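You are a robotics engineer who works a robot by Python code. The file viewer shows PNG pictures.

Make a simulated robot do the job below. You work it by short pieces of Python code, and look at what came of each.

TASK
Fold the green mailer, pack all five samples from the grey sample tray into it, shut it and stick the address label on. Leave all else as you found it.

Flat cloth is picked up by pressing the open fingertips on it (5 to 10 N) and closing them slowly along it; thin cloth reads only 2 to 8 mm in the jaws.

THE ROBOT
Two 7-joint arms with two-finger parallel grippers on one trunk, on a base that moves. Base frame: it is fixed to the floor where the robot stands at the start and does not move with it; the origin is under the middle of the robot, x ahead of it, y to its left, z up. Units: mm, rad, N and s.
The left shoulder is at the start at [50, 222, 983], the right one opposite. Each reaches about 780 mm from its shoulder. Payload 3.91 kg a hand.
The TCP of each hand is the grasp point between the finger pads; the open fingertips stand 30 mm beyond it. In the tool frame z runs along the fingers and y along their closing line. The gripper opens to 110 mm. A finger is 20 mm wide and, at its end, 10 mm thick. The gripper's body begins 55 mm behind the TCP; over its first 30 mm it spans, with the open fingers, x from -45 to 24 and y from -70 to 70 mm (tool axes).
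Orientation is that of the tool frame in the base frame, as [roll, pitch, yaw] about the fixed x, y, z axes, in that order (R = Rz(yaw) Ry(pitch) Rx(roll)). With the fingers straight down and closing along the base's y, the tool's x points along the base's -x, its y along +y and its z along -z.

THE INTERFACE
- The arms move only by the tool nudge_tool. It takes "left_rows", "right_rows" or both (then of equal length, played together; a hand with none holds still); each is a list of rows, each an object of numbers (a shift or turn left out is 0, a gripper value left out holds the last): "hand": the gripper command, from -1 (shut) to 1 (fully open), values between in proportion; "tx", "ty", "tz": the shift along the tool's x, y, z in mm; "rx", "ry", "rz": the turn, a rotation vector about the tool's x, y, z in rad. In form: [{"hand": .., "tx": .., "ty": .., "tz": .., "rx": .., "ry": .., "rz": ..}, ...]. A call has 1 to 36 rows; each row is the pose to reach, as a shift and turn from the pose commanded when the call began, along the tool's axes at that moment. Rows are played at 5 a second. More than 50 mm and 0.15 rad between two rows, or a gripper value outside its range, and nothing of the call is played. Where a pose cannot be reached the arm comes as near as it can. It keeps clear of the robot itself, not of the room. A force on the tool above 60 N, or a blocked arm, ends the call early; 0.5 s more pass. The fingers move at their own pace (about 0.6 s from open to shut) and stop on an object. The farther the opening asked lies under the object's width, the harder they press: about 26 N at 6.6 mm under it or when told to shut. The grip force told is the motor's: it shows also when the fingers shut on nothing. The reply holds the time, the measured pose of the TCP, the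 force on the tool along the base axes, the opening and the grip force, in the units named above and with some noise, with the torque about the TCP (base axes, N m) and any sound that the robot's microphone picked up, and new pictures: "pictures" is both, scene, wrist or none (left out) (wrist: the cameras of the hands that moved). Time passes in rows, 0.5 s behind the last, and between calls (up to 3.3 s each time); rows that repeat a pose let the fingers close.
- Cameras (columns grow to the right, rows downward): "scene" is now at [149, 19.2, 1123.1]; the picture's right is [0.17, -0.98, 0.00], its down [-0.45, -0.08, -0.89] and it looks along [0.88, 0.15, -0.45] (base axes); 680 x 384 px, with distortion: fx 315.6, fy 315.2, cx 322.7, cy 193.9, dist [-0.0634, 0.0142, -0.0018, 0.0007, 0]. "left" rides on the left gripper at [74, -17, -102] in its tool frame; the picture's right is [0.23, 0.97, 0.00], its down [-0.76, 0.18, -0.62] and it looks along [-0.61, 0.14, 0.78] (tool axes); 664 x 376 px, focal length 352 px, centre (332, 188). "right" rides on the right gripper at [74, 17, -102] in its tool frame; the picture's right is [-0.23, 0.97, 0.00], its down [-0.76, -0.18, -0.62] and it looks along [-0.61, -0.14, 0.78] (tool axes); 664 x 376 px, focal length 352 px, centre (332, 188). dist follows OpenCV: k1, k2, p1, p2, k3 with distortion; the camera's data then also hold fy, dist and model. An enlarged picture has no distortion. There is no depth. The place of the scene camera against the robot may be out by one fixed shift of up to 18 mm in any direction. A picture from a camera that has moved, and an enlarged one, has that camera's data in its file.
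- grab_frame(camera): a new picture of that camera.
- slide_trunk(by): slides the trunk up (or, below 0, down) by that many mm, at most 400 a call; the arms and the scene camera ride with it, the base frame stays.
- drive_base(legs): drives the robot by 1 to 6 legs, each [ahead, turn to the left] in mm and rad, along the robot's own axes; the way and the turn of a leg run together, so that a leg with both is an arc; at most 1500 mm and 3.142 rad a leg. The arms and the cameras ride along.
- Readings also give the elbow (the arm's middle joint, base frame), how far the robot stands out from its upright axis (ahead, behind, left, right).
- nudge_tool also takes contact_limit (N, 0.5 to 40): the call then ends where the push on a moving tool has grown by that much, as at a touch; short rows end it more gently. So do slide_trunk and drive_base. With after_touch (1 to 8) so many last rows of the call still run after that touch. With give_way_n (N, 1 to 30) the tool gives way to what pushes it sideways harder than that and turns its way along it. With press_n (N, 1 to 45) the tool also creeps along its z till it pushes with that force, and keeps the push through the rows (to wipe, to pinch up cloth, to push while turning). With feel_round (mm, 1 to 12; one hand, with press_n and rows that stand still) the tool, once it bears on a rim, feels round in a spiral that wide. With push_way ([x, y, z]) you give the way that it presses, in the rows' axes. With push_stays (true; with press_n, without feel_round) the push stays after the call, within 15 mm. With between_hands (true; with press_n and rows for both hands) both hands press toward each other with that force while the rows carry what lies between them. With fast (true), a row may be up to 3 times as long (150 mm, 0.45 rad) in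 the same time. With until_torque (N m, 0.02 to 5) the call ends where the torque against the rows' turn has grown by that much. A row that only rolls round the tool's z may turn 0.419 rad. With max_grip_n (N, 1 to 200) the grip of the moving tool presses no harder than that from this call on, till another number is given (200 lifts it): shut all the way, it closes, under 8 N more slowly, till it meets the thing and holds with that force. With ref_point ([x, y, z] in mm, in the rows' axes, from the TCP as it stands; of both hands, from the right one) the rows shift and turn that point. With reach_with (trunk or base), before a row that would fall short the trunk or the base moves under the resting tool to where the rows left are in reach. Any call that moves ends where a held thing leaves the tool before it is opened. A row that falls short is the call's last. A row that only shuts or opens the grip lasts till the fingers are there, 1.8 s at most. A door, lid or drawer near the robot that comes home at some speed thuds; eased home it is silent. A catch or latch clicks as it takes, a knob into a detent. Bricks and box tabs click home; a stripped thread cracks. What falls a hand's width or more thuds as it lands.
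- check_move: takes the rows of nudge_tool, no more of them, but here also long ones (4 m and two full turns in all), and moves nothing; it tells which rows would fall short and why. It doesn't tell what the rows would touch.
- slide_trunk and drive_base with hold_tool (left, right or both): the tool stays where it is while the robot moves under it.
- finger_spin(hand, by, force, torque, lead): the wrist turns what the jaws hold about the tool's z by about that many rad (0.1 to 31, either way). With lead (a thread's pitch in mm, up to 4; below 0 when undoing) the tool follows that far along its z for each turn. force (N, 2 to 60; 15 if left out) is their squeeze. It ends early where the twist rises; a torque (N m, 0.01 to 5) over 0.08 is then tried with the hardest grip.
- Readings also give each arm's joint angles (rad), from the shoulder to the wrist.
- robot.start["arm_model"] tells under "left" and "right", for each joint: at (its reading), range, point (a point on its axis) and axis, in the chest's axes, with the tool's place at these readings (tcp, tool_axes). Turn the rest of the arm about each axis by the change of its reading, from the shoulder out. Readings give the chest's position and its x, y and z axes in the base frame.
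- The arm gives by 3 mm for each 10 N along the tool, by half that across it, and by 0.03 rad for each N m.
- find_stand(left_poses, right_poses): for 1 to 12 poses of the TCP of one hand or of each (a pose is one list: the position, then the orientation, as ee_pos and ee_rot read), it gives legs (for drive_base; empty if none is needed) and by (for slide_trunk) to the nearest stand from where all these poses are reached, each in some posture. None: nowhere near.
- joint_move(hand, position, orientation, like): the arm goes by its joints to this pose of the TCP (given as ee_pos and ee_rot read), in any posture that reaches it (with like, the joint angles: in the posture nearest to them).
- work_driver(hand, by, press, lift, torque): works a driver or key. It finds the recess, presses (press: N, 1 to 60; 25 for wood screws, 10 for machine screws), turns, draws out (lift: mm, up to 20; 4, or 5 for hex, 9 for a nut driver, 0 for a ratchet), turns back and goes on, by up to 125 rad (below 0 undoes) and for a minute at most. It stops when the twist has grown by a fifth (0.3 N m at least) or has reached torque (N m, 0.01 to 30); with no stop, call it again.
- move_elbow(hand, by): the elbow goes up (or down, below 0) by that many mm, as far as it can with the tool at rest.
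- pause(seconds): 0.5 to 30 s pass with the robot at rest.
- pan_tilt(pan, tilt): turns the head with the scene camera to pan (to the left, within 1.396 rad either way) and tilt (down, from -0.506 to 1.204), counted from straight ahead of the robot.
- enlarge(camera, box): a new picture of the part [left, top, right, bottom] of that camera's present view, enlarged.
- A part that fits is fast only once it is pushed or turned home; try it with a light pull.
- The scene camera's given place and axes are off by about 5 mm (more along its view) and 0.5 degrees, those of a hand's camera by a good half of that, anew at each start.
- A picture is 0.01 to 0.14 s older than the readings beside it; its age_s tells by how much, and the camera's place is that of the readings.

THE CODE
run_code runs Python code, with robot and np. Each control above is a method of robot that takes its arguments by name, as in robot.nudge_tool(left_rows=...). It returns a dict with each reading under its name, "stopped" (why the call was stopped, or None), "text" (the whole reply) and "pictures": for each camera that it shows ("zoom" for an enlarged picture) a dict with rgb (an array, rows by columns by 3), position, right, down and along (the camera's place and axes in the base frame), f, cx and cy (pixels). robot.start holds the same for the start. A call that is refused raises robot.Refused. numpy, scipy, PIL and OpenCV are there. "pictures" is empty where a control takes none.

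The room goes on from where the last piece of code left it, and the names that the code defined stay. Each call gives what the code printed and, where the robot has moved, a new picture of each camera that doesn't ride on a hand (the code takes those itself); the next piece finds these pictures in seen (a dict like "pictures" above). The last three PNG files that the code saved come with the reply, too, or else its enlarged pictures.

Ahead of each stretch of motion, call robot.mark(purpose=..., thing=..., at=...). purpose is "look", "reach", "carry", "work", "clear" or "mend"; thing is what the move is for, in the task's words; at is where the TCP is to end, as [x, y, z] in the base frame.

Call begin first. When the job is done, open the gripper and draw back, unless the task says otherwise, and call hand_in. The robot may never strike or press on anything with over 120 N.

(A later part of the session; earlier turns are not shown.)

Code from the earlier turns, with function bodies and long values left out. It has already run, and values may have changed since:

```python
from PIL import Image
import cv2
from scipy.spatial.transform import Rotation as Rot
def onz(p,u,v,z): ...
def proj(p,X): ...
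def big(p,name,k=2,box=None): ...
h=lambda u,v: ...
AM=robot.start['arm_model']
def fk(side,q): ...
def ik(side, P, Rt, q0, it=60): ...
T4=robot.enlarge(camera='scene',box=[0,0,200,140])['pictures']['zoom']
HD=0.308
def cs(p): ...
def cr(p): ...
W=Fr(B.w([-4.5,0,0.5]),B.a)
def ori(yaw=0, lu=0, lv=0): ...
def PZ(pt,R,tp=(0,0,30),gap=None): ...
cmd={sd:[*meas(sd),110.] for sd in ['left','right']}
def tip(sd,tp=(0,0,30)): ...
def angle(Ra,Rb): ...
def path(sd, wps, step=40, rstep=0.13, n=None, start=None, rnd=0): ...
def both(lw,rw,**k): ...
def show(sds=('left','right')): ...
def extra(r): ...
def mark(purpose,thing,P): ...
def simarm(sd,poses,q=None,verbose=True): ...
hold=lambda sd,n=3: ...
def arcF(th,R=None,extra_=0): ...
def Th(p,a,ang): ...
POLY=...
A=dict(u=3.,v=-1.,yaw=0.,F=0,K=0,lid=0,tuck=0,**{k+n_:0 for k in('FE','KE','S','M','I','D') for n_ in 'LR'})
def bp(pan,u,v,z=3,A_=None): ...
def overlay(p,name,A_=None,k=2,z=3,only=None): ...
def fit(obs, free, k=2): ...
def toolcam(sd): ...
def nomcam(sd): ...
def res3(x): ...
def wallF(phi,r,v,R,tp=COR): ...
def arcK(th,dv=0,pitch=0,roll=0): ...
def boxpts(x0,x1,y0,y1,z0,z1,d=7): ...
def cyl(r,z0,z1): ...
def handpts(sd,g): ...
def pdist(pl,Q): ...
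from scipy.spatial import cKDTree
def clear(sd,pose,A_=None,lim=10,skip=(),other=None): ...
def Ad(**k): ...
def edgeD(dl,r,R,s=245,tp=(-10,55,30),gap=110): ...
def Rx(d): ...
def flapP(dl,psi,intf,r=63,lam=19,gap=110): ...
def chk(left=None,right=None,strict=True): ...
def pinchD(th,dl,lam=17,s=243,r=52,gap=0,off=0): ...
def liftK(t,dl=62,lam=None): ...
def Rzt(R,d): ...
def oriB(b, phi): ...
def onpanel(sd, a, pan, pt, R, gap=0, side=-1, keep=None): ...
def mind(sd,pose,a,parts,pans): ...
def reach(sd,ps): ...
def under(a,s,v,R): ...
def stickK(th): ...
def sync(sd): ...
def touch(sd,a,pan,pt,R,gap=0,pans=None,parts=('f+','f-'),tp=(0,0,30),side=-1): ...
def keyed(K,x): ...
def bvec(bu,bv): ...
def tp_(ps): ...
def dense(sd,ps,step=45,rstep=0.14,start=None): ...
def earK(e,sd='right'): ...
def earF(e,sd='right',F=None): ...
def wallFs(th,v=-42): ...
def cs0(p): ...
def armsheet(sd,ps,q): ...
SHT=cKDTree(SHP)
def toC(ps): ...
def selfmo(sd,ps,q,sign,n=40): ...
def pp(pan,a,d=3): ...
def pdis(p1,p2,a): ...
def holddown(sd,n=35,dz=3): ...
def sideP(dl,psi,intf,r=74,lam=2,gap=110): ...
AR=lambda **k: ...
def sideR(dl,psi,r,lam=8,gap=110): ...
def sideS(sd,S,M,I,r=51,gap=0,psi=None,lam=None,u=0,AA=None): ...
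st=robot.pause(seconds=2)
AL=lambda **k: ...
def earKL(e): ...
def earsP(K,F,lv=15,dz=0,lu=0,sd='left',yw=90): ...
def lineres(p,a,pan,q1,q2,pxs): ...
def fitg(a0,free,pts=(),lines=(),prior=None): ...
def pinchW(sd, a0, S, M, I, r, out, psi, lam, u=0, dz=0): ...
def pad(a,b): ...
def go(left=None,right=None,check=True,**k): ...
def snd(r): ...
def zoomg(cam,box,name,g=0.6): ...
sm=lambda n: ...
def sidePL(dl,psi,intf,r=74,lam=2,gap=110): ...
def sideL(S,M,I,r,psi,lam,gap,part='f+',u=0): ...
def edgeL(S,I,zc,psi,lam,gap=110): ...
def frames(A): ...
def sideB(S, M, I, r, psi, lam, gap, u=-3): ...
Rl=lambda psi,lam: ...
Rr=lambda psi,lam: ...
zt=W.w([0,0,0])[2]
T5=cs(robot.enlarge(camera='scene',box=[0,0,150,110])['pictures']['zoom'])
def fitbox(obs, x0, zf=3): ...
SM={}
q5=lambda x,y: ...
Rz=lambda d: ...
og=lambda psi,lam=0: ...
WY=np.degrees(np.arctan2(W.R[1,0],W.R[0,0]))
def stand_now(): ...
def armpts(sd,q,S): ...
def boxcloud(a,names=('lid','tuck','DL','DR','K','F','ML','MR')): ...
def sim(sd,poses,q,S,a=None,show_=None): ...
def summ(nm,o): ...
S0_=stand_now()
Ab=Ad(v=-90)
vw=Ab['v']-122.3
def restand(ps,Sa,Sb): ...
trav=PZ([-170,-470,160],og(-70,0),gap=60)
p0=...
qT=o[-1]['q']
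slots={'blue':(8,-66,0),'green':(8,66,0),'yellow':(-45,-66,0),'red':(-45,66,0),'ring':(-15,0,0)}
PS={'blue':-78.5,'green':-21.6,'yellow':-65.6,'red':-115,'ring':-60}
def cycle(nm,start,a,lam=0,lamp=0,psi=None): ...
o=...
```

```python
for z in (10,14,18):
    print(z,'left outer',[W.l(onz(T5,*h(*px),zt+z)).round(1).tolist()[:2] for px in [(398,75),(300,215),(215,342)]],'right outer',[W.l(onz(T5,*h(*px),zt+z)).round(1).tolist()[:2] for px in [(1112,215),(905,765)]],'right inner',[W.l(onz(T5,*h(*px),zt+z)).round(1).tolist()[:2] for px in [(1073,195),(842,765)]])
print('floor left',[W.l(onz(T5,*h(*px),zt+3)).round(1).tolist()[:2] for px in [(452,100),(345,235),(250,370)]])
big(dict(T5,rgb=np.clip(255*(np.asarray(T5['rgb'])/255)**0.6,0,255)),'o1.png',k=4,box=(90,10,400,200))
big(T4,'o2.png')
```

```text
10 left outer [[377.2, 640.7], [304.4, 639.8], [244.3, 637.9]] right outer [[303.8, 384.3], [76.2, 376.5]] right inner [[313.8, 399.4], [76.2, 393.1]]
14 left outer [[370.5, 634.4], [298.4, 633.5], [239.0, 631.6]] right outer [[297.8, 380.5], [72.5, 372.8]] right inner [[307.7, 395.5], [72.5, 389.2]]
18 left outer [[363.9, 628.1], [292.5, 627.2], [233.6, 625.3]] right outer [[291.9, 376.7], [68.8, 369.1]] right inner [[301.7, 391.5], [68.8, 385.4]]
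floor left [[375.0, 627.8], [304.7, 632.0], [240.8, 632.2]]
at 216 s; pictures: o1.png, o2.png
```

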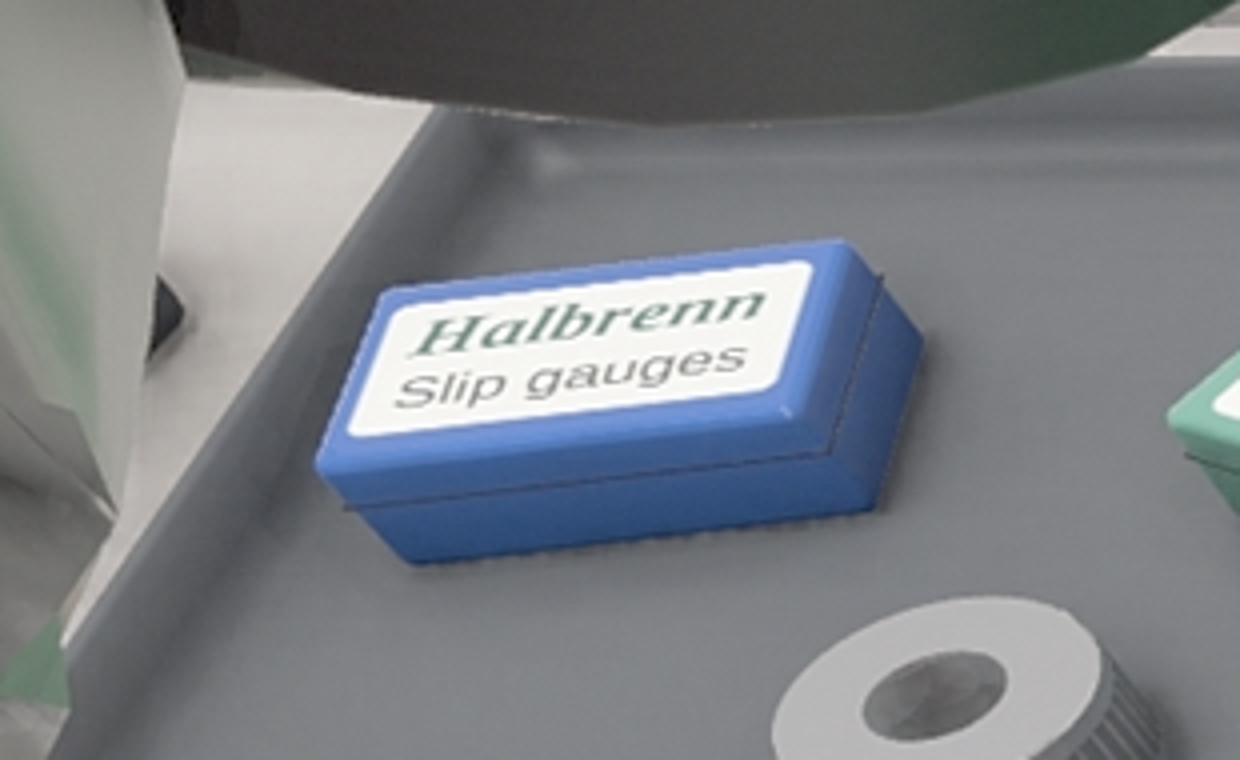

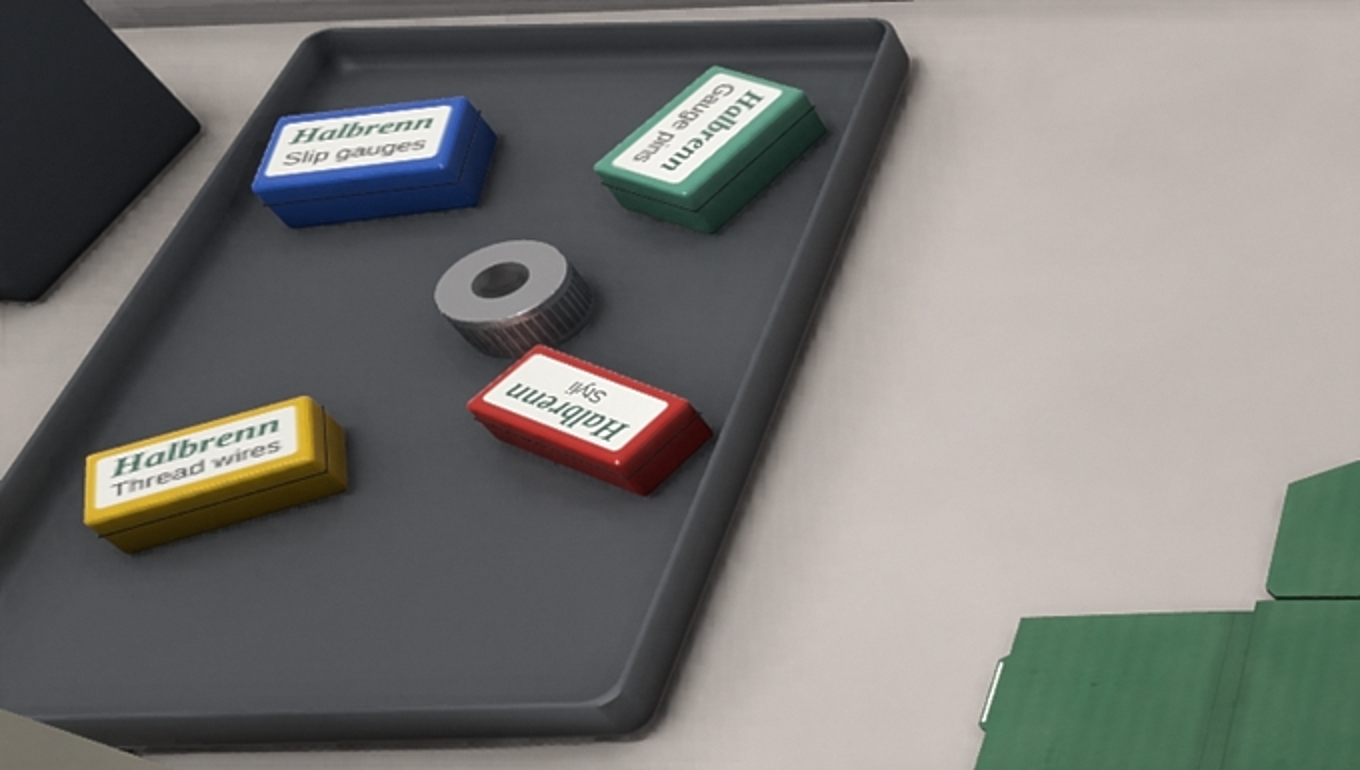

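```python
GR={'blue':(11.5,28,3),'green':(-21.6,16,4),'yellow':(-65.6,0,4),'red':(-115,0,4),'ring':(-20,8,4)}
slots={'blue':(-10,-82),'green':(8,62),'yellow':(-45,62),'red':(-45,-14),'ring':(12,-12)}
def cycle(nm,start,a):
    x=SM[nm]; psi,lam,k=GR[nm]; R=og(psi,lam); g=x[k]+12
    pl=bp('base',*slots[nm],3,a); Rp_=og(a['yaw']-90,lam); mid=PZ([70,225,115],og((psi-90)/2,lam/2),gap=g)
    w1=([mid] if start[0][1]<200 else [])+[PZ([x[0]-15,x[1]-15,75],R,gap=g),PZ([x[0],x[1],38],R,gap=g),PZ([x[0],x[1],7],R,gap=g)]
    pa=path('right',w1,start=start)
    pb=path('right',[PZ([x[0],x[1],40],R,gap=x[k]),PZ([x[0]-25,x[1]-50,85],R),mid,PZ([-15,60,120],Rp_),PZ([min(pl[0],-10),pl[1]+10,105],Rp_),PZ(pl+[0,0,60],Rp_),PZ(pl+[0,0,6],Rp_)],start=pa[-1])
    pc=path('right',[PZ(pl+[0,0,60],Rp_),PZ([min(pl[0],-10),pl[1]+10,100],Rp_),PZ([-15,60,110],Rp_)],start=pb[-1])
    return pa,pb,pc
trav=PZ([-150,-440,160],og(-50,5),gap=80)
p0=path('right',[PZ([16,vw-4,20],Rr(-10,35),gap=18),PZ([-25,vw,100],og(-5,26),gap=34),PZ([-95,-340,150],og(-30,12),gap=50),trav])
o=sim('right',p0,np.array(st['right_joint angles']),S0_,Ab); summ('travel',o); qT=o[-1]['q']
for S1_ in [(-395,490,16,328),(-395,475,23,328),(-395,470,23,375)]:
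    print('stand',S1_,'shoulder',(Rz(S1_[2])@[50,-222,0]+[S1_[0],S1_[1],S1_[3]]).round())
    q=qT; cur=restand(trav,S0_,S1_); print(tp_(cur))
    for nm in ('blue','green','ring','yellow','red'):
        pa,pb,pc=cycle(nm,cur,Ab)
        o=sim('right',pa,q,S1_,Ab); summ(nm,o); o=sim('right',pb,o[-1]['q'],S1_,Ab); summ('  place',o); o=sim('right',pc,o[-1]['q'],S1_,Ab); q=o[-1]['q']; cur=pc[-1]
```

```text
travel     err   0.0 sheet  525 box   67 hbox    1 lim 0.09 zmin  134 elbow [-439. -507.  364.] q [1.21, 1.89, -1.09, 2.22, -1.48, 1.58, -1.92]
stand (-395, 490, 16, 328) shoulder [-286.  290.  328.]
[-13.9 138.6 159.5]
blue       err   0.1 sheet  -27 box   92 hbox   92 lim 0.29 zmin  151 elbow [ -9. 359. 241.] q [1.26, 0.1, -1.32, 0.66, -2.25, 1.07, -2.42]
  place    err   0.2 sheet  -12 box   36 hbox   14 lim 0.28 zmin  153 elbow [-237.   -3.  352.] q [0.95, 1.78, -1.57, 1.39, -1.89, 0.99, -1.44]
green      err   0.2 sheet    1 box   94 hbox   42 lim 0.25 zmin  168 elbow [  1. 328. 255.] q [1.3, 0.21, -1.27, 0.54, -2.15, 1.31, -2.14]
  place    err   0.3 sheet   21 box   19 hbox   11 lim 0.25 zmin  170 elbow [-234.   -2.  356.] q [0.92, 1.78, -1.41, 1.72, -1.81, 1.16, -1.22]
ring       err   0.0 sheet   34 box   92 hbox   31 lim 0.23 zmin  175 elbow [ -2. 291. 237.] q [1.23, 0.33, -1.26, 0.99, -2.08, 1.51, -1.89]
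  place    err   0.0 sheet   43 box   13 hbox    7 lim 0.23 zmin  177 elbow [-228.   -2.  351.] q [0.92, 1.75, -1.44, 1.33, -1.47, 1.09, -1.7]
yellow     err   0.0 sheet   17 box   90 hbox   24 lim 0.18 zmin  158 elbow [ -8. 311. 220.] q [1.17, 0.25, -1.23, 1.18, -2.02, 1.63, -0.88]
  place    err   0.0 sheet   17 box   67 hbox    1 lim 0.17 zmin  172 elbow [-275.   -2.  386.] q [0.9, 1.95, -1.51, 1.7, -1.38, 0.98, -1.6]
red        err   0.0 sheet   68 box   73 hbox   25 lim 0.16 zmin  143 elbow [-23. 221. 205.] q [1.05, 0.54, -1.05, 1.35, -2.05, 1.68, -0.19]
  place    err   0.0 sheet   68 box   65 hbox    1 lim 0.15 zmin  156 elbow [-260.   -3.  378.] q [0.85, 1.89, -1.53, 1.37, -1.18, 1.0, -1.92]
stand (-395, 475, 23, 328) shoulder [-262.  290.  328.]
[ 26.  172.7 159.5]
blue       err   0.1 sheet   -0 box   75 hbox   95 lim 0.27 zmin  151 elbow [ 18. 333. 235.] q [1.23, 0.3, -1.31, 0.88, -2.28, 1.13, -2.29]
  place    err   0.1 sheet   11 box   36 hbox   14 lim 0.20 zmin  153 elbow [-226.   -3.  370.] q [1.05, 1.95, -1.76, 1.47, -1.87, 0.93, -1.4]
green      err   0.1 sheet   34 box   76 hbox   42 lim 0.23 zmin  168 elbow [ 25. 291. 246.] q [1.25, 0.45, -1.25, 0.81, -2.16, 1.38, -1.99]
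  place    err   0.1 sheet   46 box   19 hbox   11 lim 0.29 zmin  170 elbow [-221.   -1.  378.] q [0.98, 1.95, -1.58, 1.8, -1.79, 1.07, -1.19]
ring       err   0.0 sheet   49 box   74 hbox   31 lim 0.25 zmin  171 elbow [ 20. 273. 233.] q [1.19, 0.5, -1.23, 1.15, -2.07, 1.54, -1.8]
  place    err   0.0 sheet   55 box   13 hbox    7 lim 0.25 zmin  177 elbow [-218.   -2.  369.] q [1.04, 1.93, -1.66, 1.41, -1.43, 1.01, -1.69]
yellow     err   0.0 sheet   27 box   72 hbox   24 lim 0.19 zmin  154 elbow [ 14. 299. 216.] q [1.14, 0.4, -1.2, 1.3, -2.01, 1.64, -0.79]
  place    err   0.0 sheet   31 box   67 hbox    1 lim 0.18 zmin  168 elbow [-266.    0.  398.] q [1.01, 2.11, -1.7, 1.76, -1.37, 0.93, -1.61]
red        err   0.0 sheet   79 box   70 hbox   25 lim 0.16 zmin  140 elbow [ -5. 208. 202.] q [0.97, 0.69, -0.98, 1.48, -2.04, 1.69, -0.11]
  place    err   0.1 sheet   80 box   65 hbox    1 lim 0.16 zmin  152 elbow [-251.   -2.  390.] q [1.0, 2.05, -1.75, 1.44, -1.16, 0.95, -1.94]
stand (-395, 470, 23, 375) shoulder [-262.  285.  375.]
[ 26.  167.7 206.5]
blue       err   0.1 sheet  -12 box   88 hbox   89 lim 0.26 zmin  151 elbow [  9. 348. 267.] q [1.18, 0.23, -1.37, 0.72, -2.27, 1.0, -2.31]
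  place    err   0.2 sheet   11 box   36 hbox   14 lim 0.21 zmin  153 elbow [-195.   -4.  405.] q [0.95, 1.83, -1.84, 1.4, -1.87, 0.78, -1.29]
green      err   0.1 sheet   28 box   88 hbox   42 lim 0.25 zmin  168 elbow [ 20. 307. 279.] q [1.21, 0.37, -1.32, 0.67, -2.13, 1.25, -2.02]
  place    err   0.2 sheet   49 box   19 hbox   11 lim 0.29 zmin  170 elbow [-194.   -3.  412.] q [0.92, 1.85, -1.65, 1.74, -1.83, 0.94, -1.1]
ring       err   0.0 sheet   47 box   88 hbox   31 lim 0.31 zmin  175 elbow [ 16. 280. 268.] q [1.15, 0.46, -1.31, 1.05, -2.06, 1.41, -1.8]
  place    err   0.0 sheet   60 box   13 hbox    7 lim 0.35 zmin  177 elbow [-195.   -4.  404.] q [0.99, 1.83, -1.76, 1.36, -1.38, 0.86, -1.67]
yellow     err   0.0 sheet   25 box   89 hbox   24 lim 0.33 zmin  177 elbow [ 10. 302. 253.] q [1.11, 0.37, -1.29, 1.21, -2.01, 1.51, -0.81]
  place    err   0.0 sheet   31 box   67 hbox    1 lim 0.32 zmin  179 elbow [-238.   -7.  432.] q [0.97, 2.01, -1.8, 1.71, -1.37, 0.77, -1.58]
red        err   0.0 sheet   77 box   73 hbox   25 lim 0.33 zmin  177 elbow [ -4. 207. 247.] q [0.98, 0.68, -1.13, 1.4, -2.02, 1.53, -0.11]
  place    err   0.1 sheet   79 box   65 hbox    1 lim 0.33 zmin  179 elbow [-228.   -8.  420.] q [1.01, 1.96, -1.88, 1.4, -1.11, 0.82, -1.95]
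at 216 s; pictures: none, as the robot has not moved
```

```python
S1_=(-395,432,33,328)
trav=PZ([-150,-440,160],og(-45,8),gap=82)
tl=tip('left'); tr=tip('right'); print(tl,tr)
Rl0=cmd['left'][1]; Rr0=cmd['right'][1]
Rl1=Rl(-9,35); Rr1=Rr(-9,35)
dv=85*sm(7)
L_=[PZ(tl+[0,0,-3],Rl0,gap=17),PZ(tl+[0,0,2],Rl1,gap=17),PZ(tl+[0,0,2.5],Rl1,gap=17)]+[PZ(tl+[0,d,2.5],Rl1,gap=17) for d in dv]
R_=[PZ(tr+[0,0,-9],Rr0,gap=15),PZ(tr+[0,0,0],Rr1,gap=15),PZ(tr+[0,0,2.5],Rr1,gap=15)]+[PZ(tr+[0,d,2.5],Rr1,gap=15) for d in dv]
vl=tl[1]+85-5; vr=tr[1]+85+4.5
L2_=[PZ([tl[0],vl+4,tl[2]+4],Rl1,gap=34)]; R2_=[PZ([tr[0],vr-4,tr[2]+4],Rr1,gap=34)]
lw=[PZ([0,vl+2,50],Rl(-3,31),gap=34),PZ([-25,vl+4,102],Rl(0,24),gap=34),PZ([-85,140,145],og(0,10),gap=34),PZ([-130,225,165],og(0,0),gap=34)]
rw=[PZ([0,vr-2,50],Rr(-3,31),gap=34),PZ([-25,vr-4,102],og(-3,25),gap=34),PZ([-90,-325,145],og(-25,14),gap=55),trav]
n=max(len(path('left',lw,start=L2_[-1],step=38)),len(path('right',rw,start=R2_[-1],step=38)))
L2_+=path('left',lw,start=L2_[-1],n=n,rnd=0.5); R2_+=path('right',rw,start=R2_[-1],n=n,rnd=0.5)
Ab=Ad(v=A['v']+85)
for l,p in zip(L2_,R2_): print(tp_(l).round(),clear('left',l,Ab,lim=5),tp_(p).round(),clear('right',p,Ab,lim=5))
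oL=sim('left',L_+L2_,np.array(st['left_joint angles']),S0_,Ab); summ('left',oL)
oR=sim('right',R_+R2_,np.array(st['right_joint angles']),S0_,Ab); summ('right',oR)
q=oR[-1]['q']; cur=restand(trav,S0_,S1_); print(tp_(cur))
GR['blue']=(11.5,32,3)
for nm in ('blue','green','ring','yellow','red'):
    pa,pb,pc=cycle(nm,cur,Ab)
    o=sim('right',pa,q,S1_,Ab); summ(nm,o); o=sim('right',pb,o[-1]['q'],S1_,Ab); summ('  place',o); o=sim('right',pc,o[-1]['q'],S1_,Ab); q=o[-1]['q']; cur=pc[-1]
print(chk(L_+L2_,R_+R2_,strict=False))
```

```text
[ 16.5 -45.8  16.6] [  16.6 -299.6   17.5]
[16. 38. 21.] ['body-FEL 3', 'body-SL 3', 'body-ML 0', 'body-IL 1'] [  17. -214.   22.] ['body-FER 4', 'body-SR 3', 'body-MR 1', 'body-IR 2']
[ 3. 37. 45.] [] [   1. -212.   48.] []
[-11.  37.  72.] [] [ -14. -213.   79.] []
[-24.  42.  98.] [] [ -30. -224.  104.] []
[-39.  63. 112.] [] [ -48. -253.  117.] []
[-55.  89. 123.] [] [ -65. -283.  129.] []
[-70. 115. 134.] [] [ -83. -313.  140.] []
[-85. 141. 144.] [] [-100. -345.  148.] []
[-100.  169.  152.] [] [-117. -376.  152.] []
[-115.  197.  158.] [] [-133. -408.  156.] []
[-130.  225.  165.] [] [-150. -440.  160.] []
left       err   0.2 sheet  116 box   72 hbox    2 lim 0.10 zmin  140 elbow [-248.  488.  403.] q [2.19, 1.14, -1.99, 2.42, -1.3, 1.49, -1.93]
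right      err   0.3 sheet  522 box   80 hbox    2 lim 0.09 zmin  135 elbow [-447. -505.  364.] q [1.24, 1.92, -1.12, 2.27, -1.52, 1.55, -1.98]
[ 72.1 207.4 159.5]
blue       err   0.0 sheet   32 box   49 hbox  100 lim 0.27 zmin  144 elbow [ 48. 302. 229.] q [1.17, 0.51, -1.3, 1.1, -2.39, 1.16, -2.08]
  place    err   0.0 sheet   40 box   36 hbox   14 lim 0.05 zmin  146 elbow [-213.  -19.  386.] q [1.13, 2.18, -1.94, 1.67, -2.06, 0.93, -1.17]
green      err   0.0 sheet   62 box   49 hbox   42 lim 0.08 zmin  168 elbow [ 54. 259. 243.] q [1.19, 0.66, -1.22, 1.01, -2.15, 1.42, -1.85]
  place    err   0.0 sheet   67 box   19 hbox   11 lim 0.15 zmin  170 elbow [-206.  -17.  394.] q [1.09, 2.17, -1.77, 1.95, -1.83, 1.03, -1.08]
ring       err   0.0 sheet   60 box   48 hbox   30 lim 0.17 zmin  171 elbow [ 50. 253. 233.] q [1.14, 0.67, -1.19, 1.27, -2.06, 1.55, -1.67]
  place    err   0.0 sheet   62 box   13 hbox    7 lim 0.11 zmin  177 elbow [-216.  -20.  381.] q [1.19, 2.18, -1.85, 1.59, -1.49, 0.98, -1.6]
yellow     err   0.0 sheet   41 box   44 hbox   24 lim 0.20 zmin  152 elbow [ 43. 288. 214.] q [1.1, 0.54, -1.15, 1.38, -2.0, 1.64, -0.68]
  place    err   0.1 sheet   45 box   44 hbox    1 lim 0.05 zmin  166 elbow [-261.  -13.  407.] q [1.13, 2.35, -1.87, 1.91, -1.44, 0.9, -1.54]
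red        err   0.1 sheet   94 box   37 hbox   23 lim 0.16 zmin  137 elbow [ 24. 191. 199.] q [0.86, 0.83, -0.87, 1.59, -2.03, 1.7, 0.01]
  place    err   0.2 sheet   95 box   37 hbox    1 lim 0.06 zmin  149 elbow [-250.  -16.  400.] q [1.14, 2.31, -1.92, 1.61, -1.24, 0.91, -1.87]
True
at 216 s; pictures: scene
```

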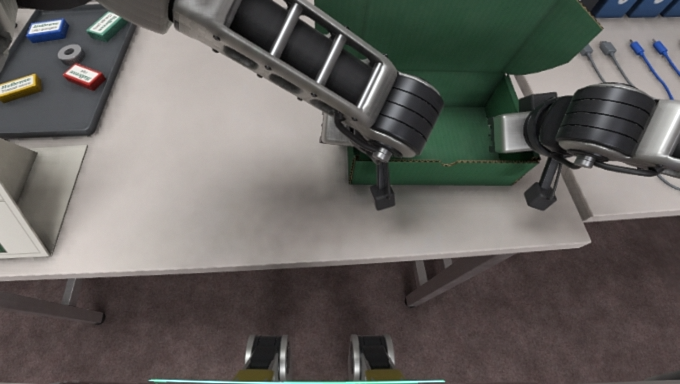

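```python
mark('carry','green mailer, nearer to the sample tray',R_[-1][0])
r=go(L_,R_,max_grip_n=12,quiet=True); show()
mark('clear','green mailer',R2_[-1][0])
r=go(L2_,R2_,max_grip_n=200); print(snd(r))
A['v']+=85
Sx=cs(robot.grab_frame(camera='scene')['pictures']['scene']); overlay(Sx,'o1.png')
Z=zoomg('scene',[270,0,520,200],'o2.png',0.6)
```

```text
left: tip [16.3 35.7 21.3] cmd-meas [-0.   3.3 -2.5] ang 0.8 F [-1.4 -4.   3.3] gap 18.3 grip 3.9 elbow [-70.1 243.9 365.7]
 right: tip [  14.3 -216.4   20. ] cmd-meas [ 2.   2.2 -0.2] ang 1.1 F [ 0.9  3.2 -0.5] gap 16.8 grip 7.2 elbow [-212.  -458.2  231.7]
t 222.2 stopped: None []
 left: tip [-130.4  224.3  166.4] cmd-meas [ 0.2  0.8 -1.4] ang 0.5 F [ 0.3 -0.2  1.2] gap 34.3 grip 0.0 elbow [-246.5  486.9  399.9]
 right: tip [-150.6 -440.8  161. ] cmd-meas [ 0.6  0.9 -1. ] ang 0.5 F [-0.2  0.1  0.1] gap 81.3 grip 0.0 elbow [-447.1 -507.3  363. ]
[]
at 222 s; pictures: scene, o1.png, o2.png
```

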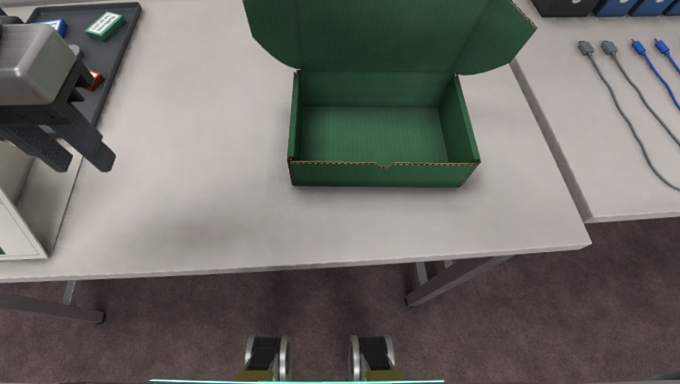

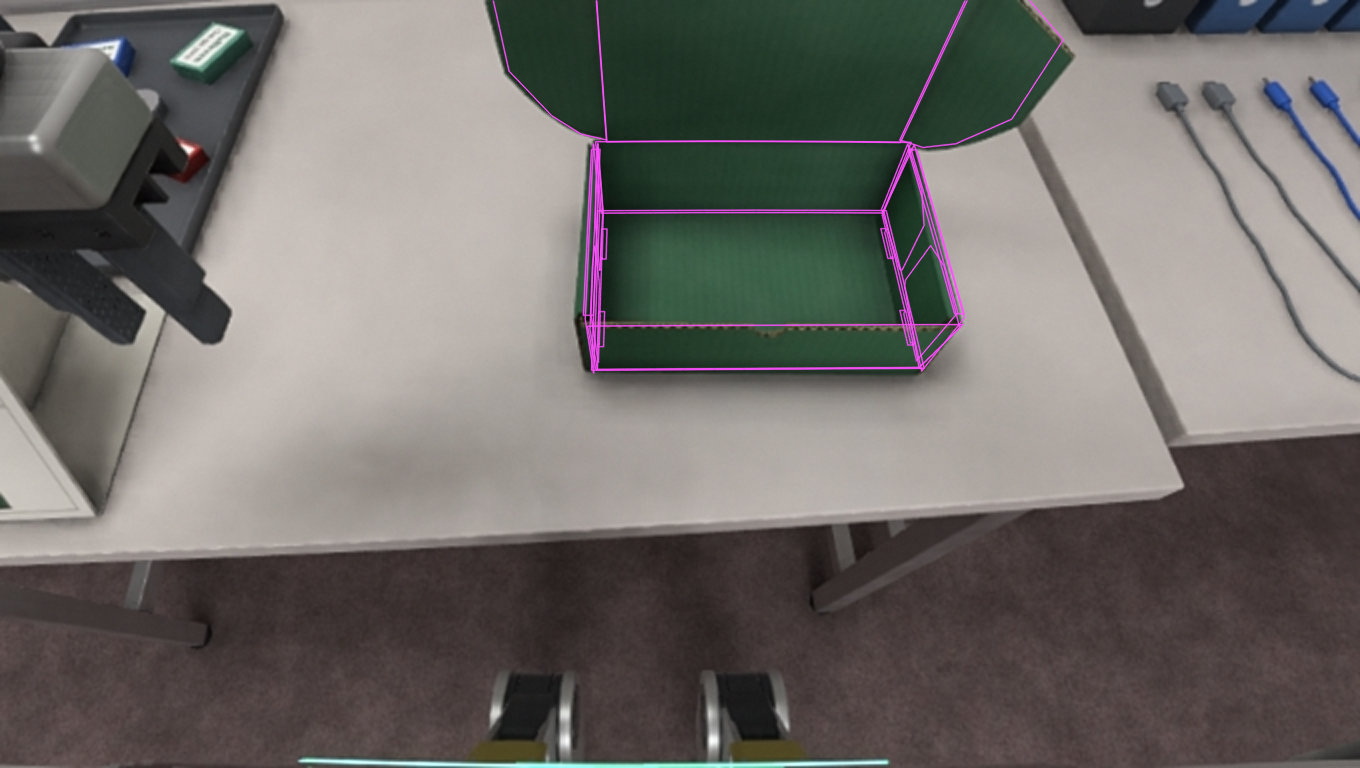

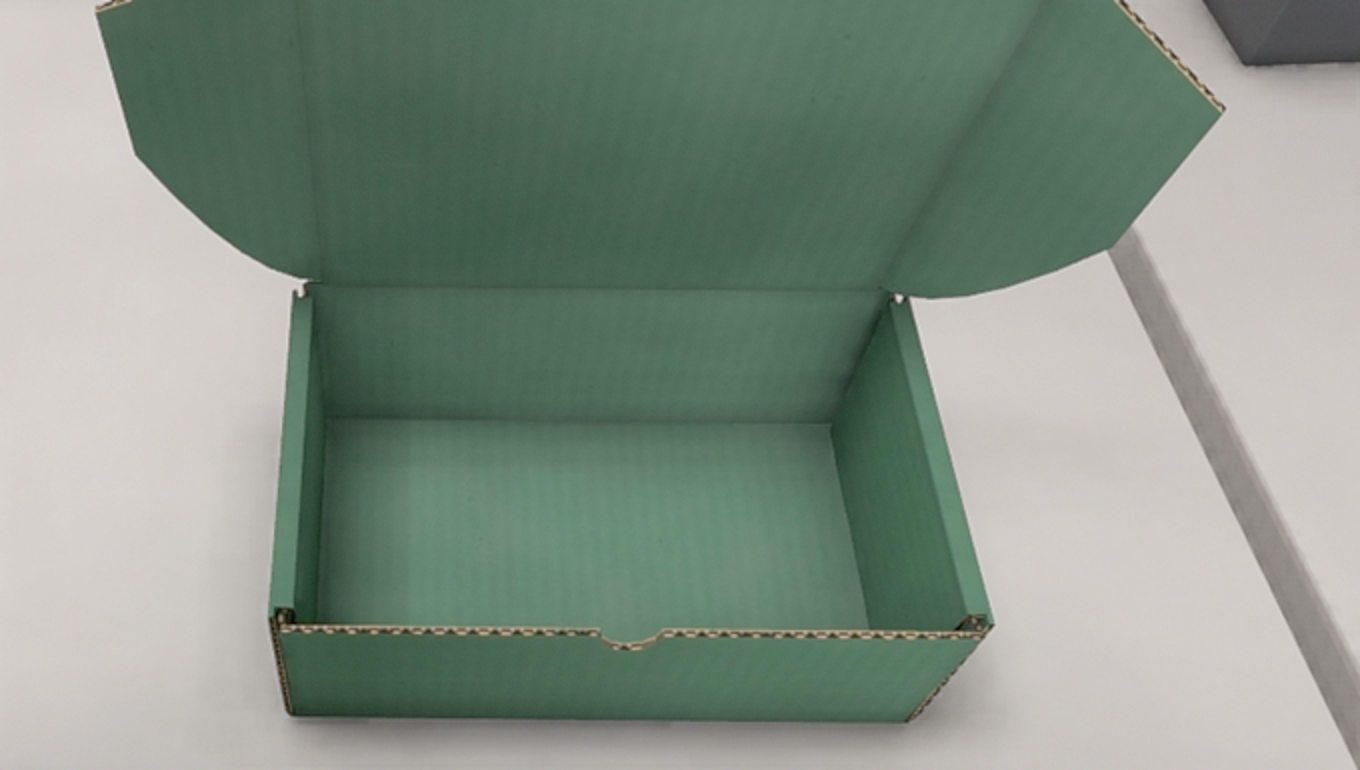

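```python
fit([(Z,'base',(76,116.2,3),(325,417)),(Z,'base',(76,-116.2,3),(831,423)),(Z,'base',(-80,124,0),(289,713)),(Z,'base',(-80,-124,0),(907,720)),(Z,'F',(-150.5,122.5,1.5),(279,627)),(Z,'F',(-150.5,-122.5,1.5),(988,632)),(Z,'lid',(151,114,3),(316,282)),(Z,'lid',(151,-114,3),(884,289)),(Z,'DL',(216,177,1.5),(135,153)),(Z,'DL',(275,177,1.5),(98,11)),(Z,'DR',(216,-177,1.5),(1113,247)),(Z,'DR',(275,-177,1.5),(1224,108))],['u','v','yaw','F','K','lid','DL','DR'])
def drive_sim(x,legs):
    x=list(x); out=[]
    for d,t in legs:
        for i in range(20):
            x[2]+=np.degrees(t)/40; x[0]+=d/20*np.cos(np.radians(x[2])); x[1]+=d/20*np.sin(np.radians(x[2])); x[2]+=np.degrees(t)/40; out.append(tuple(x))
    return out
def drive_check(S,legs,a=None):
    bc=boxcloud(a or A); res={}
    for sd in ('left','right'):
        q=np.array(st[sd+'_joint angles']); m=[1e9,1e9]
        for x in drive_sim(S[:3],legs):
            Sx_=(*x,S[3]); ps=restand(tuple(cmd[sd]),S,Sx_); pts=armpts(sd,q,Sx_)
            fa=np.linspace(pts[3],pts[5],15); ua=np.linspace(pts[1],pts[3],15); hp=np.vstack(list(handpts(sd,ps[2]).values()))[::5]@ps[1].T+ps[0]
            for k,T_ in enumerate((SHT,bc)): m[k]=min(m[k],T_.query(fa)[0].min()-50,T_.query(ua)[0].min()-62,T_.query(hp)[0].min())
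        res[sd]=np.round(m)
    return res,np.round(x,1)
def legs_to(S,T_,back):
    x,y=S[0]-back*np.cos(np.radians(S[2])),S[1]-back*np.sin(np.radians(S[2])); ch=np.arctan2(T_[1]-y,T_[0]-x); c=np.hypot(T_[0]-x,T_[1]-y)
    t2=np.radians(T_[2]); t1=2*ch-t2; d=t2-t1
    return [[-back,0.0],[0.0,float(t1-np.radians(S[2]))],[float(c*(d/2)/np.sin(d/2)),float(d)]]
b=W.l(np.r_[st['robot x, y, heading'][:2],859]); Sb=(b[0],b[1],stand_now()[2],stand_now()[3])
legs=legs_to(Sb,S1_,240); print(legs,drive_check(Sb,legs))
```

```text
{'u': 10.5, 'v': -85.3, 'yaw': -1.0, 'F': 85.0, 'K': 85.9, 'lid': 14.5, 'DL': -2.0, 'DR': 31.8} res [ 1.2 -0.2 -1.3 -0.9  2.1  0.8 -1.1  0.6  0.2 -0.4 -2.   0.8  3.9  1.4
 -3.6  0.4  1.6  1.  -0.5 -0.8 -0.8 -0.9  0.4  0.6]
[[-240, 0.0], [0.0, 1.4798963809701995], [522.28296729689, -0.9021417855830772]] ({'left': array([126., 195.]), 'right': array([81., 72.])}, array([-395.,  432.,   33.]))
at 222 s; pictures: none, as the robot has not moved
```

```python
def resync():
    for sd in ('left','right'): sync(sd)
cm0={sd:tuple(cmd[sd]) for sd in ('left','right')}
e_=restand(cm0['right'],Sb,S1_)
mark('reach','grey sample tray',e_[0])
st=robot.drive_base(legs=legs); print(st['stopped'],extra(st),st['time'])
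HD=st['robot x, y, heading'][2]; resync(); show(); print(stand_now(),st['robot x, y, heading'],st['stands out'])
Sx=cs(st['pictures']['scene']); overlay(Sx,'o1.png')
Rp=cr(robot.grab_frame(camera='right')['pictures']['right']); big(Rp,'o2.png')
```

```text
None [] 230.5
 left: tip [-280.5  771.9  166.9] cmd-meas [0.1 0.2 0.2] ang 0.0 F [-0.2 -0.5 -0.4] gap 34.3 grip 0.1 elbow [-520.3  926.1  401.2]
 right: tip [ 68.4 205.7 160.1] cmd-meas [-0.2 -0.3  0.2] ang 0.0 F [ 0.4  0.7 -0.4] gap 81.3 grip 0.1 elbow [-144.1  -10.8  364.4]
(np.float64(-393.1961938179175), np.float64(429.4888443519126), np.float64(33.30053954615635), np.float64(330.29999999999995)) [238.3, 277.0, 0.891] [330.0, 293.0, 548.0, 570.0]
at 230 s; pictures: scene, o1.png, o2.png
```

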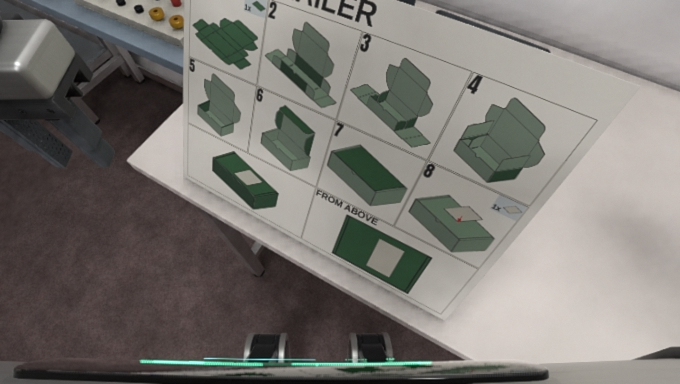

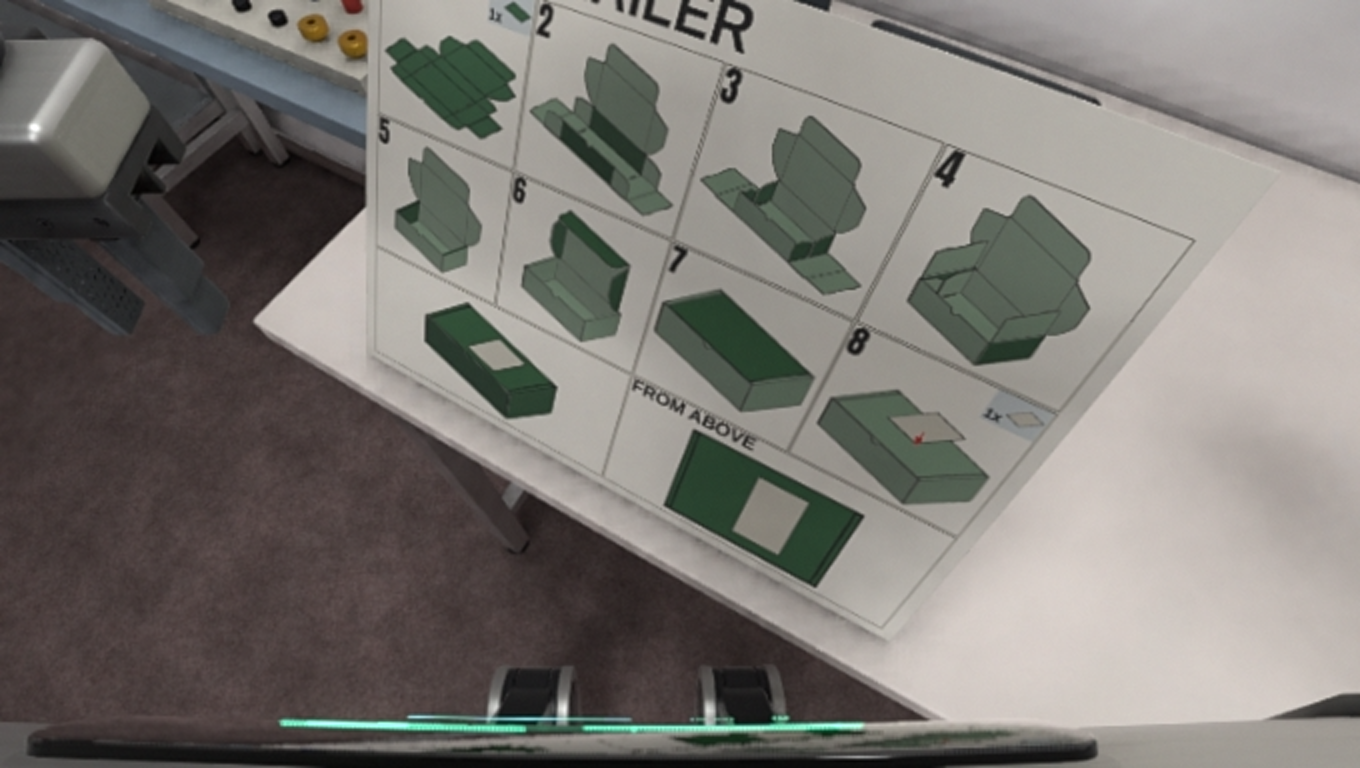

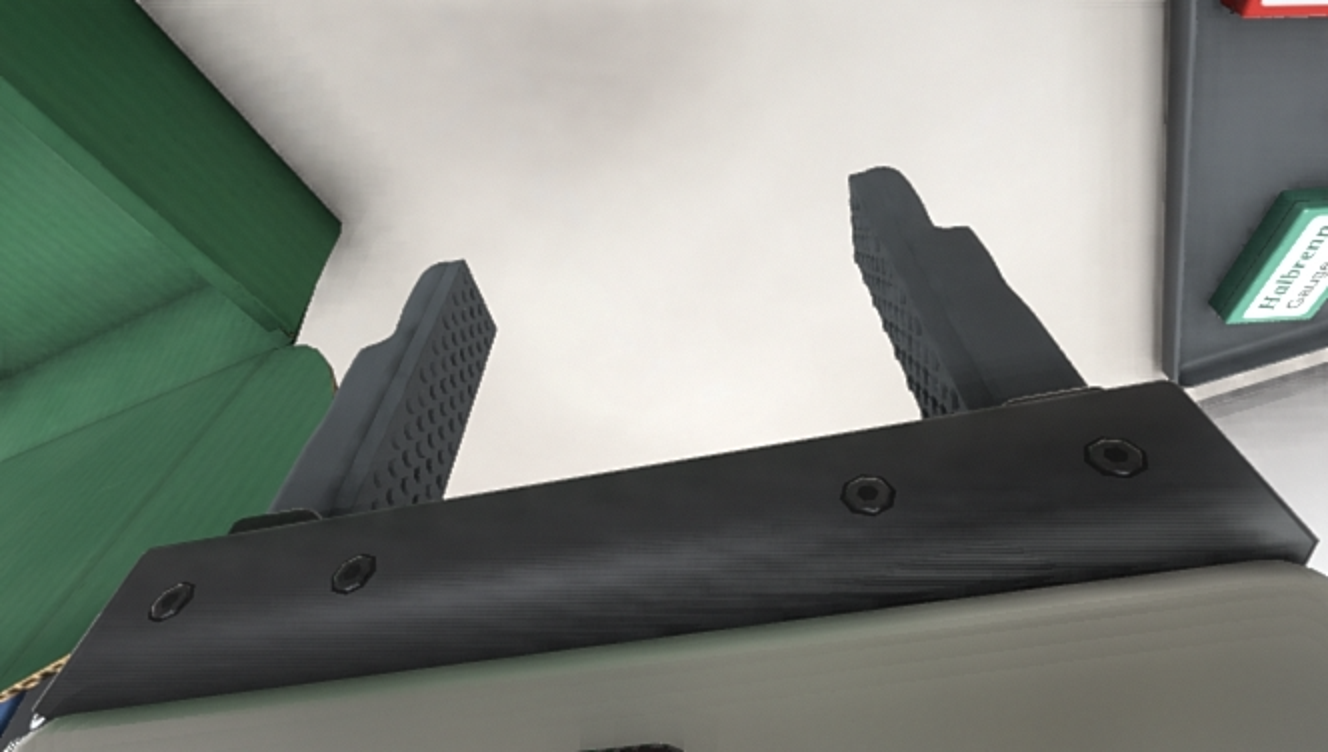

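```python
Zs=zoomg('scene',[305,185,455,305],'o1.png',0.9)
print('sheet TR pred',(proj(Sx,W.w([-31.3,387,261.8]))+.5)*2,'BR',(proj(Sx,W.w([-183,381,3]))+.5)*2)
def drawS(p,name,A_=None,k=2,only=None):
    overlay(p,name,A_,k=k,only=only); im=np.array(Image.open(name))
    for nm,x in SM.items():
        c,s_=np.cos(np.radians(x[2])),np.sin(np.radians(x[2]))
        if nm=='ring': pts=[(x[3]/2*np.cos(t),x[3]/2*np.sin(t)) for t in np.linspace(0,2*np.pi,25)]
        else: pts=[(a*x[3]/2,b*x[4]/2) for a,b in ((1,1),(1,-1),(-1,-1),(-1,1),(1,1))]
        P=W.w(np.array([[x[0]+c*a-s_*b,x[1]+s_*a+c*b,3+x[5]] for a,b in pts]))
        if ((P-p['position'])@p['along']).min()<15: continue
        uv=(proj(p,P)+.5)*k-.5
        if np.abs(uv).max()<5000: cv2.polylines(im,[np.round(uv*8).astype(np.int32)],False,(255,80,255),1,cv2.LINE_AA,3)
    Image.fromarray(im).save(name)
drawS(Rp,'o2.png')
```

```text
sheet TR pred [1298.3  180.5] BR [894.3 646.8]
at 230 s; pictures: o1.png, o2.png
```

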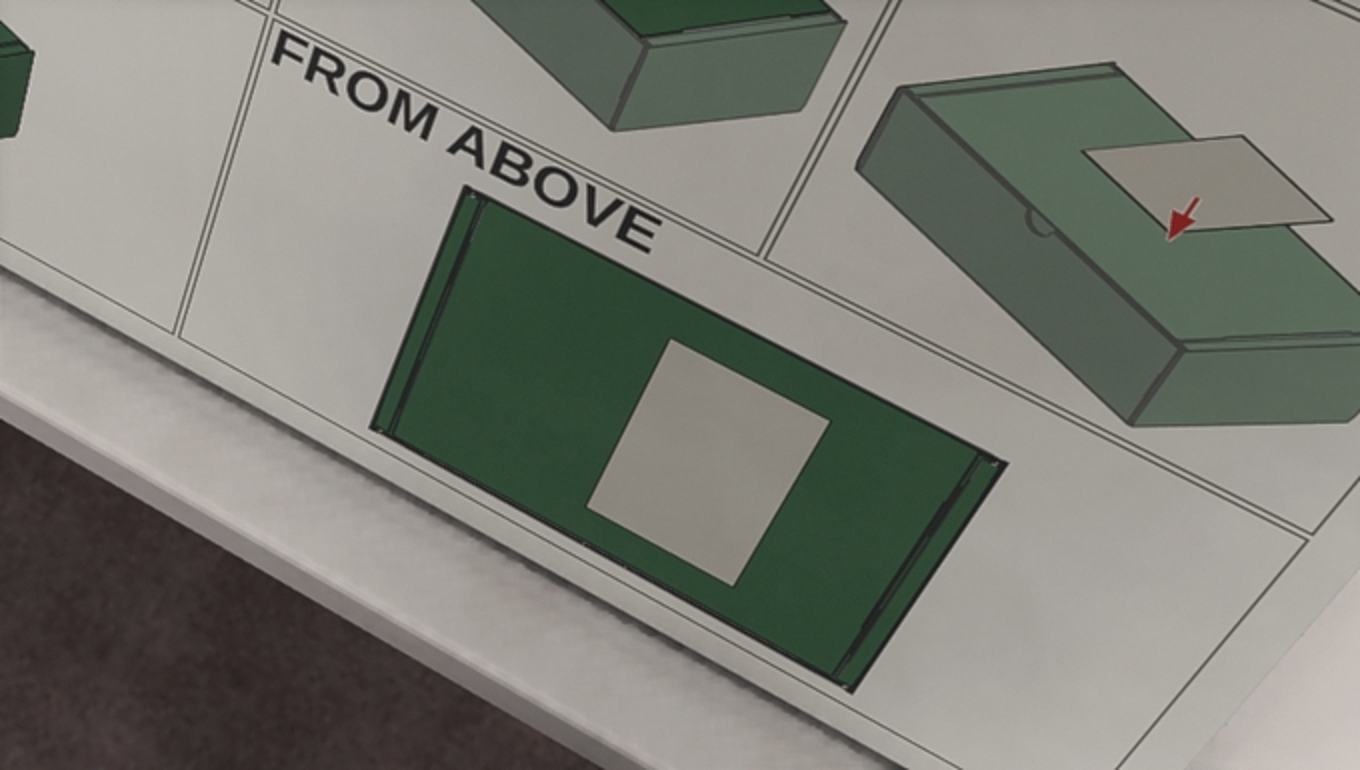

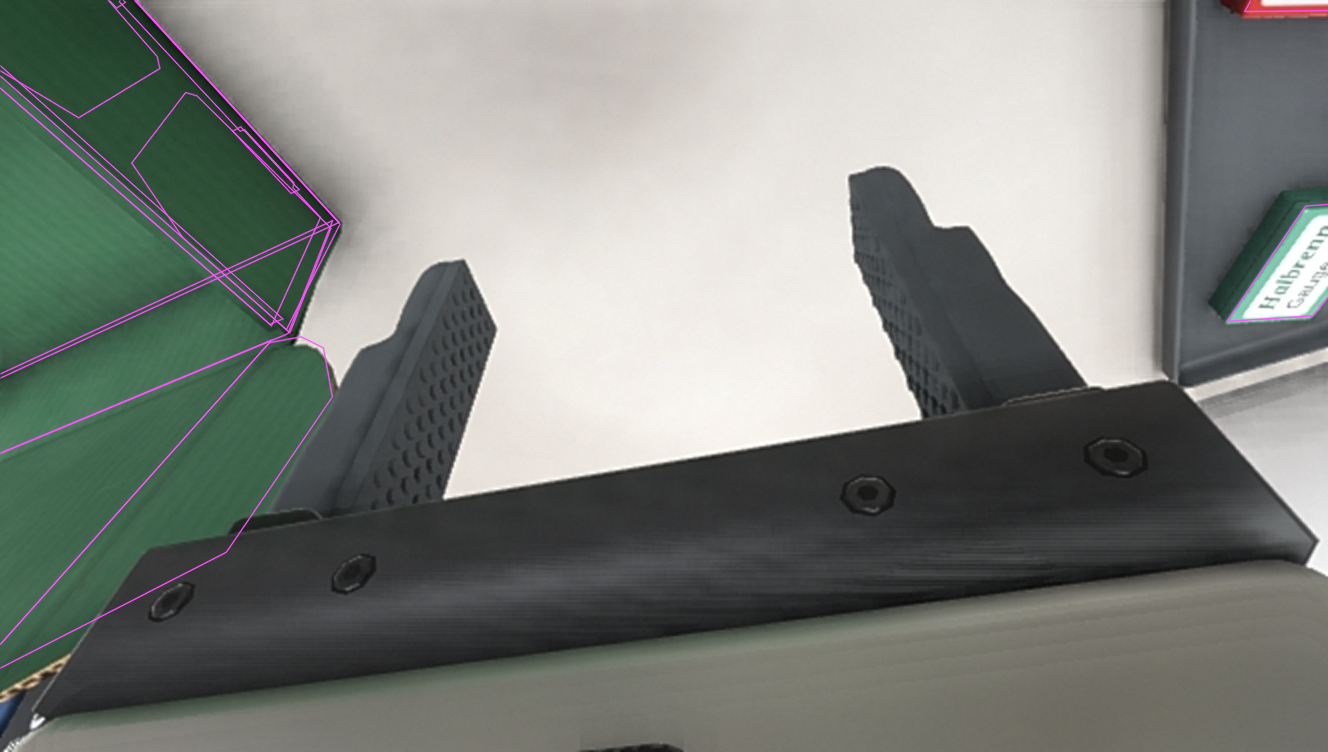

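```python
SN=stand_now()
def qnow(sd='right'): return np.array(st[sd+'_joint angles'])
def graspP(nm,dz=0,extra_=12):
    x=SM[nm]; psi,lam,k=GR[nm]
    if nm!='ring': psi=x[2]+90*round((psi-x[2])/90)
    R=og(psi,lam); f=Rz(psi)@[1,0,0]
    return PZ(np.array([x[0],x[1],4.8+10*np.sin(np.radians(abs(lam)))+dz])+f*5*np.tan(np.radians(lam)),R,gap=x[k]+extra_)
g0=graspP('blue',42,14)
pa=path('right',[PZ([190,400,110],og(0,22),gap=84),g0],rnd=1)
o=sim('right',pa,qnow(),SN); summ('blue',o); o=sim('right',[graspP('blue')],o[-1]['q'],SN); summ('down',o)
mark('reach','blue sample box',graspP('blue')[0])
r=go(right=pa,pictures='wrist')
Rp=cr(r['pictures']['right']); drawS(Rp,'o2.png')
```

```text
blue       err   0.0 sheet   37 box   28 hbox   96 lim 0.24 zmin  189 elbow [ 57. 297. 252.] q [1.25, 0.54, -1.31, 1.15, -2.33, 1.24, -2.09]
down       err   0.0 sheet   32 box  162 hbox  430 lim 0.49 zmin  147 elbow [ 52. 302. 235.] q [1.19, 0.51, -1.33, 1.09, -2.37, 1.15, -2.07]
t 233.4 stopped: None []
 left: tip [-280.2  772.   167.1] cmd-meas [-0.2  0.2 -0. ] ang 0.1 F [-0.  -0.1 -0.3] gap 34.3 grip 0.1 elbow [-519.9  927.5  400.7]
 right: tip [302.1 576.5  52.6] cmd-meas [ 1.3 -0.3 -0.5] ang 0.4 F [ 0.2 -0.6 -0.4] gap 84.6 grip 0.1 elbow [ 53.7 298.9 252.9]
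at 233 s; pictures: scene, o2.png
```

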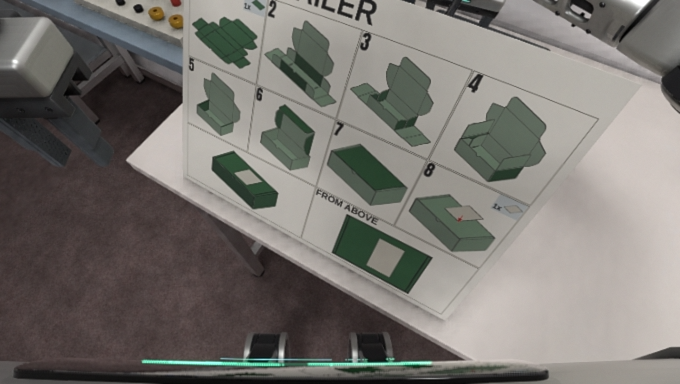

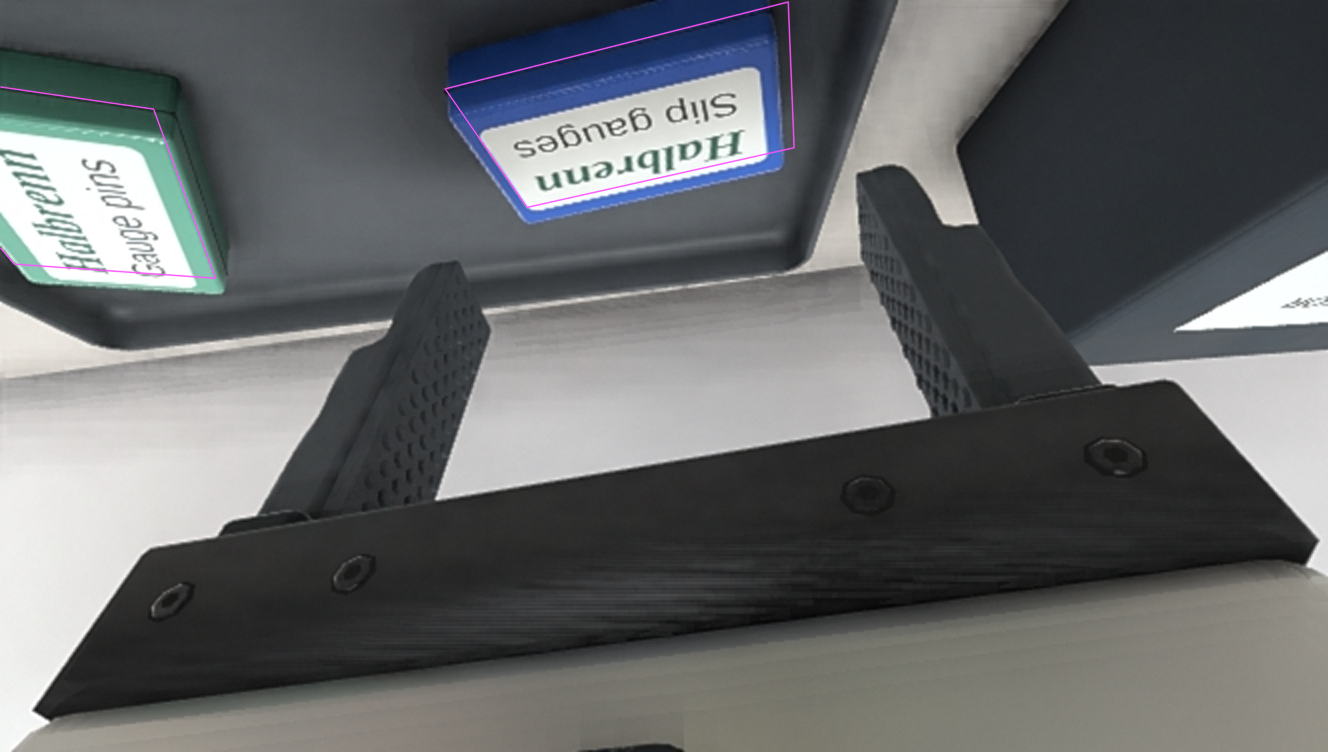

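```python
import linecache, inspect
Rq=cr(robot.grab_frame(camera='right')['pictures']['right'])
drawS(Rq,'a.png',A)
big(Rq,'b.png')
Zb=zoomg('right',[200,0,440,136],'c.png',0.8)
show()
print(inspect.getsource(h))
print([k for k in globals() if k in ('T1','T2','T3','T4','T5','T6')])
```

```text
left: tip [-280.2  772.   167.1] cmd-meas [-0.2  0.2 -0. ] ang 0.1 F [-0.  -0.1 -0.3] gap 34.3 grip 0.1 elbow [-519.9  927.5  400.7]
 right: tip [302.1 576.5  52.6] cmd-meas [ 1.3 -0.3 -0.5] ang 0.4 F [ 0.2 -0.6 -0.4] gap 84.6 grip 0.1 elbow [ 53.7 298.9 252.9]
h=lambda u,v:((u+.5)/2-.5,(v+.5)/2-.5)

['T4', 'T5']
at 233 s; pictures: a.png, b.png, c.png
```

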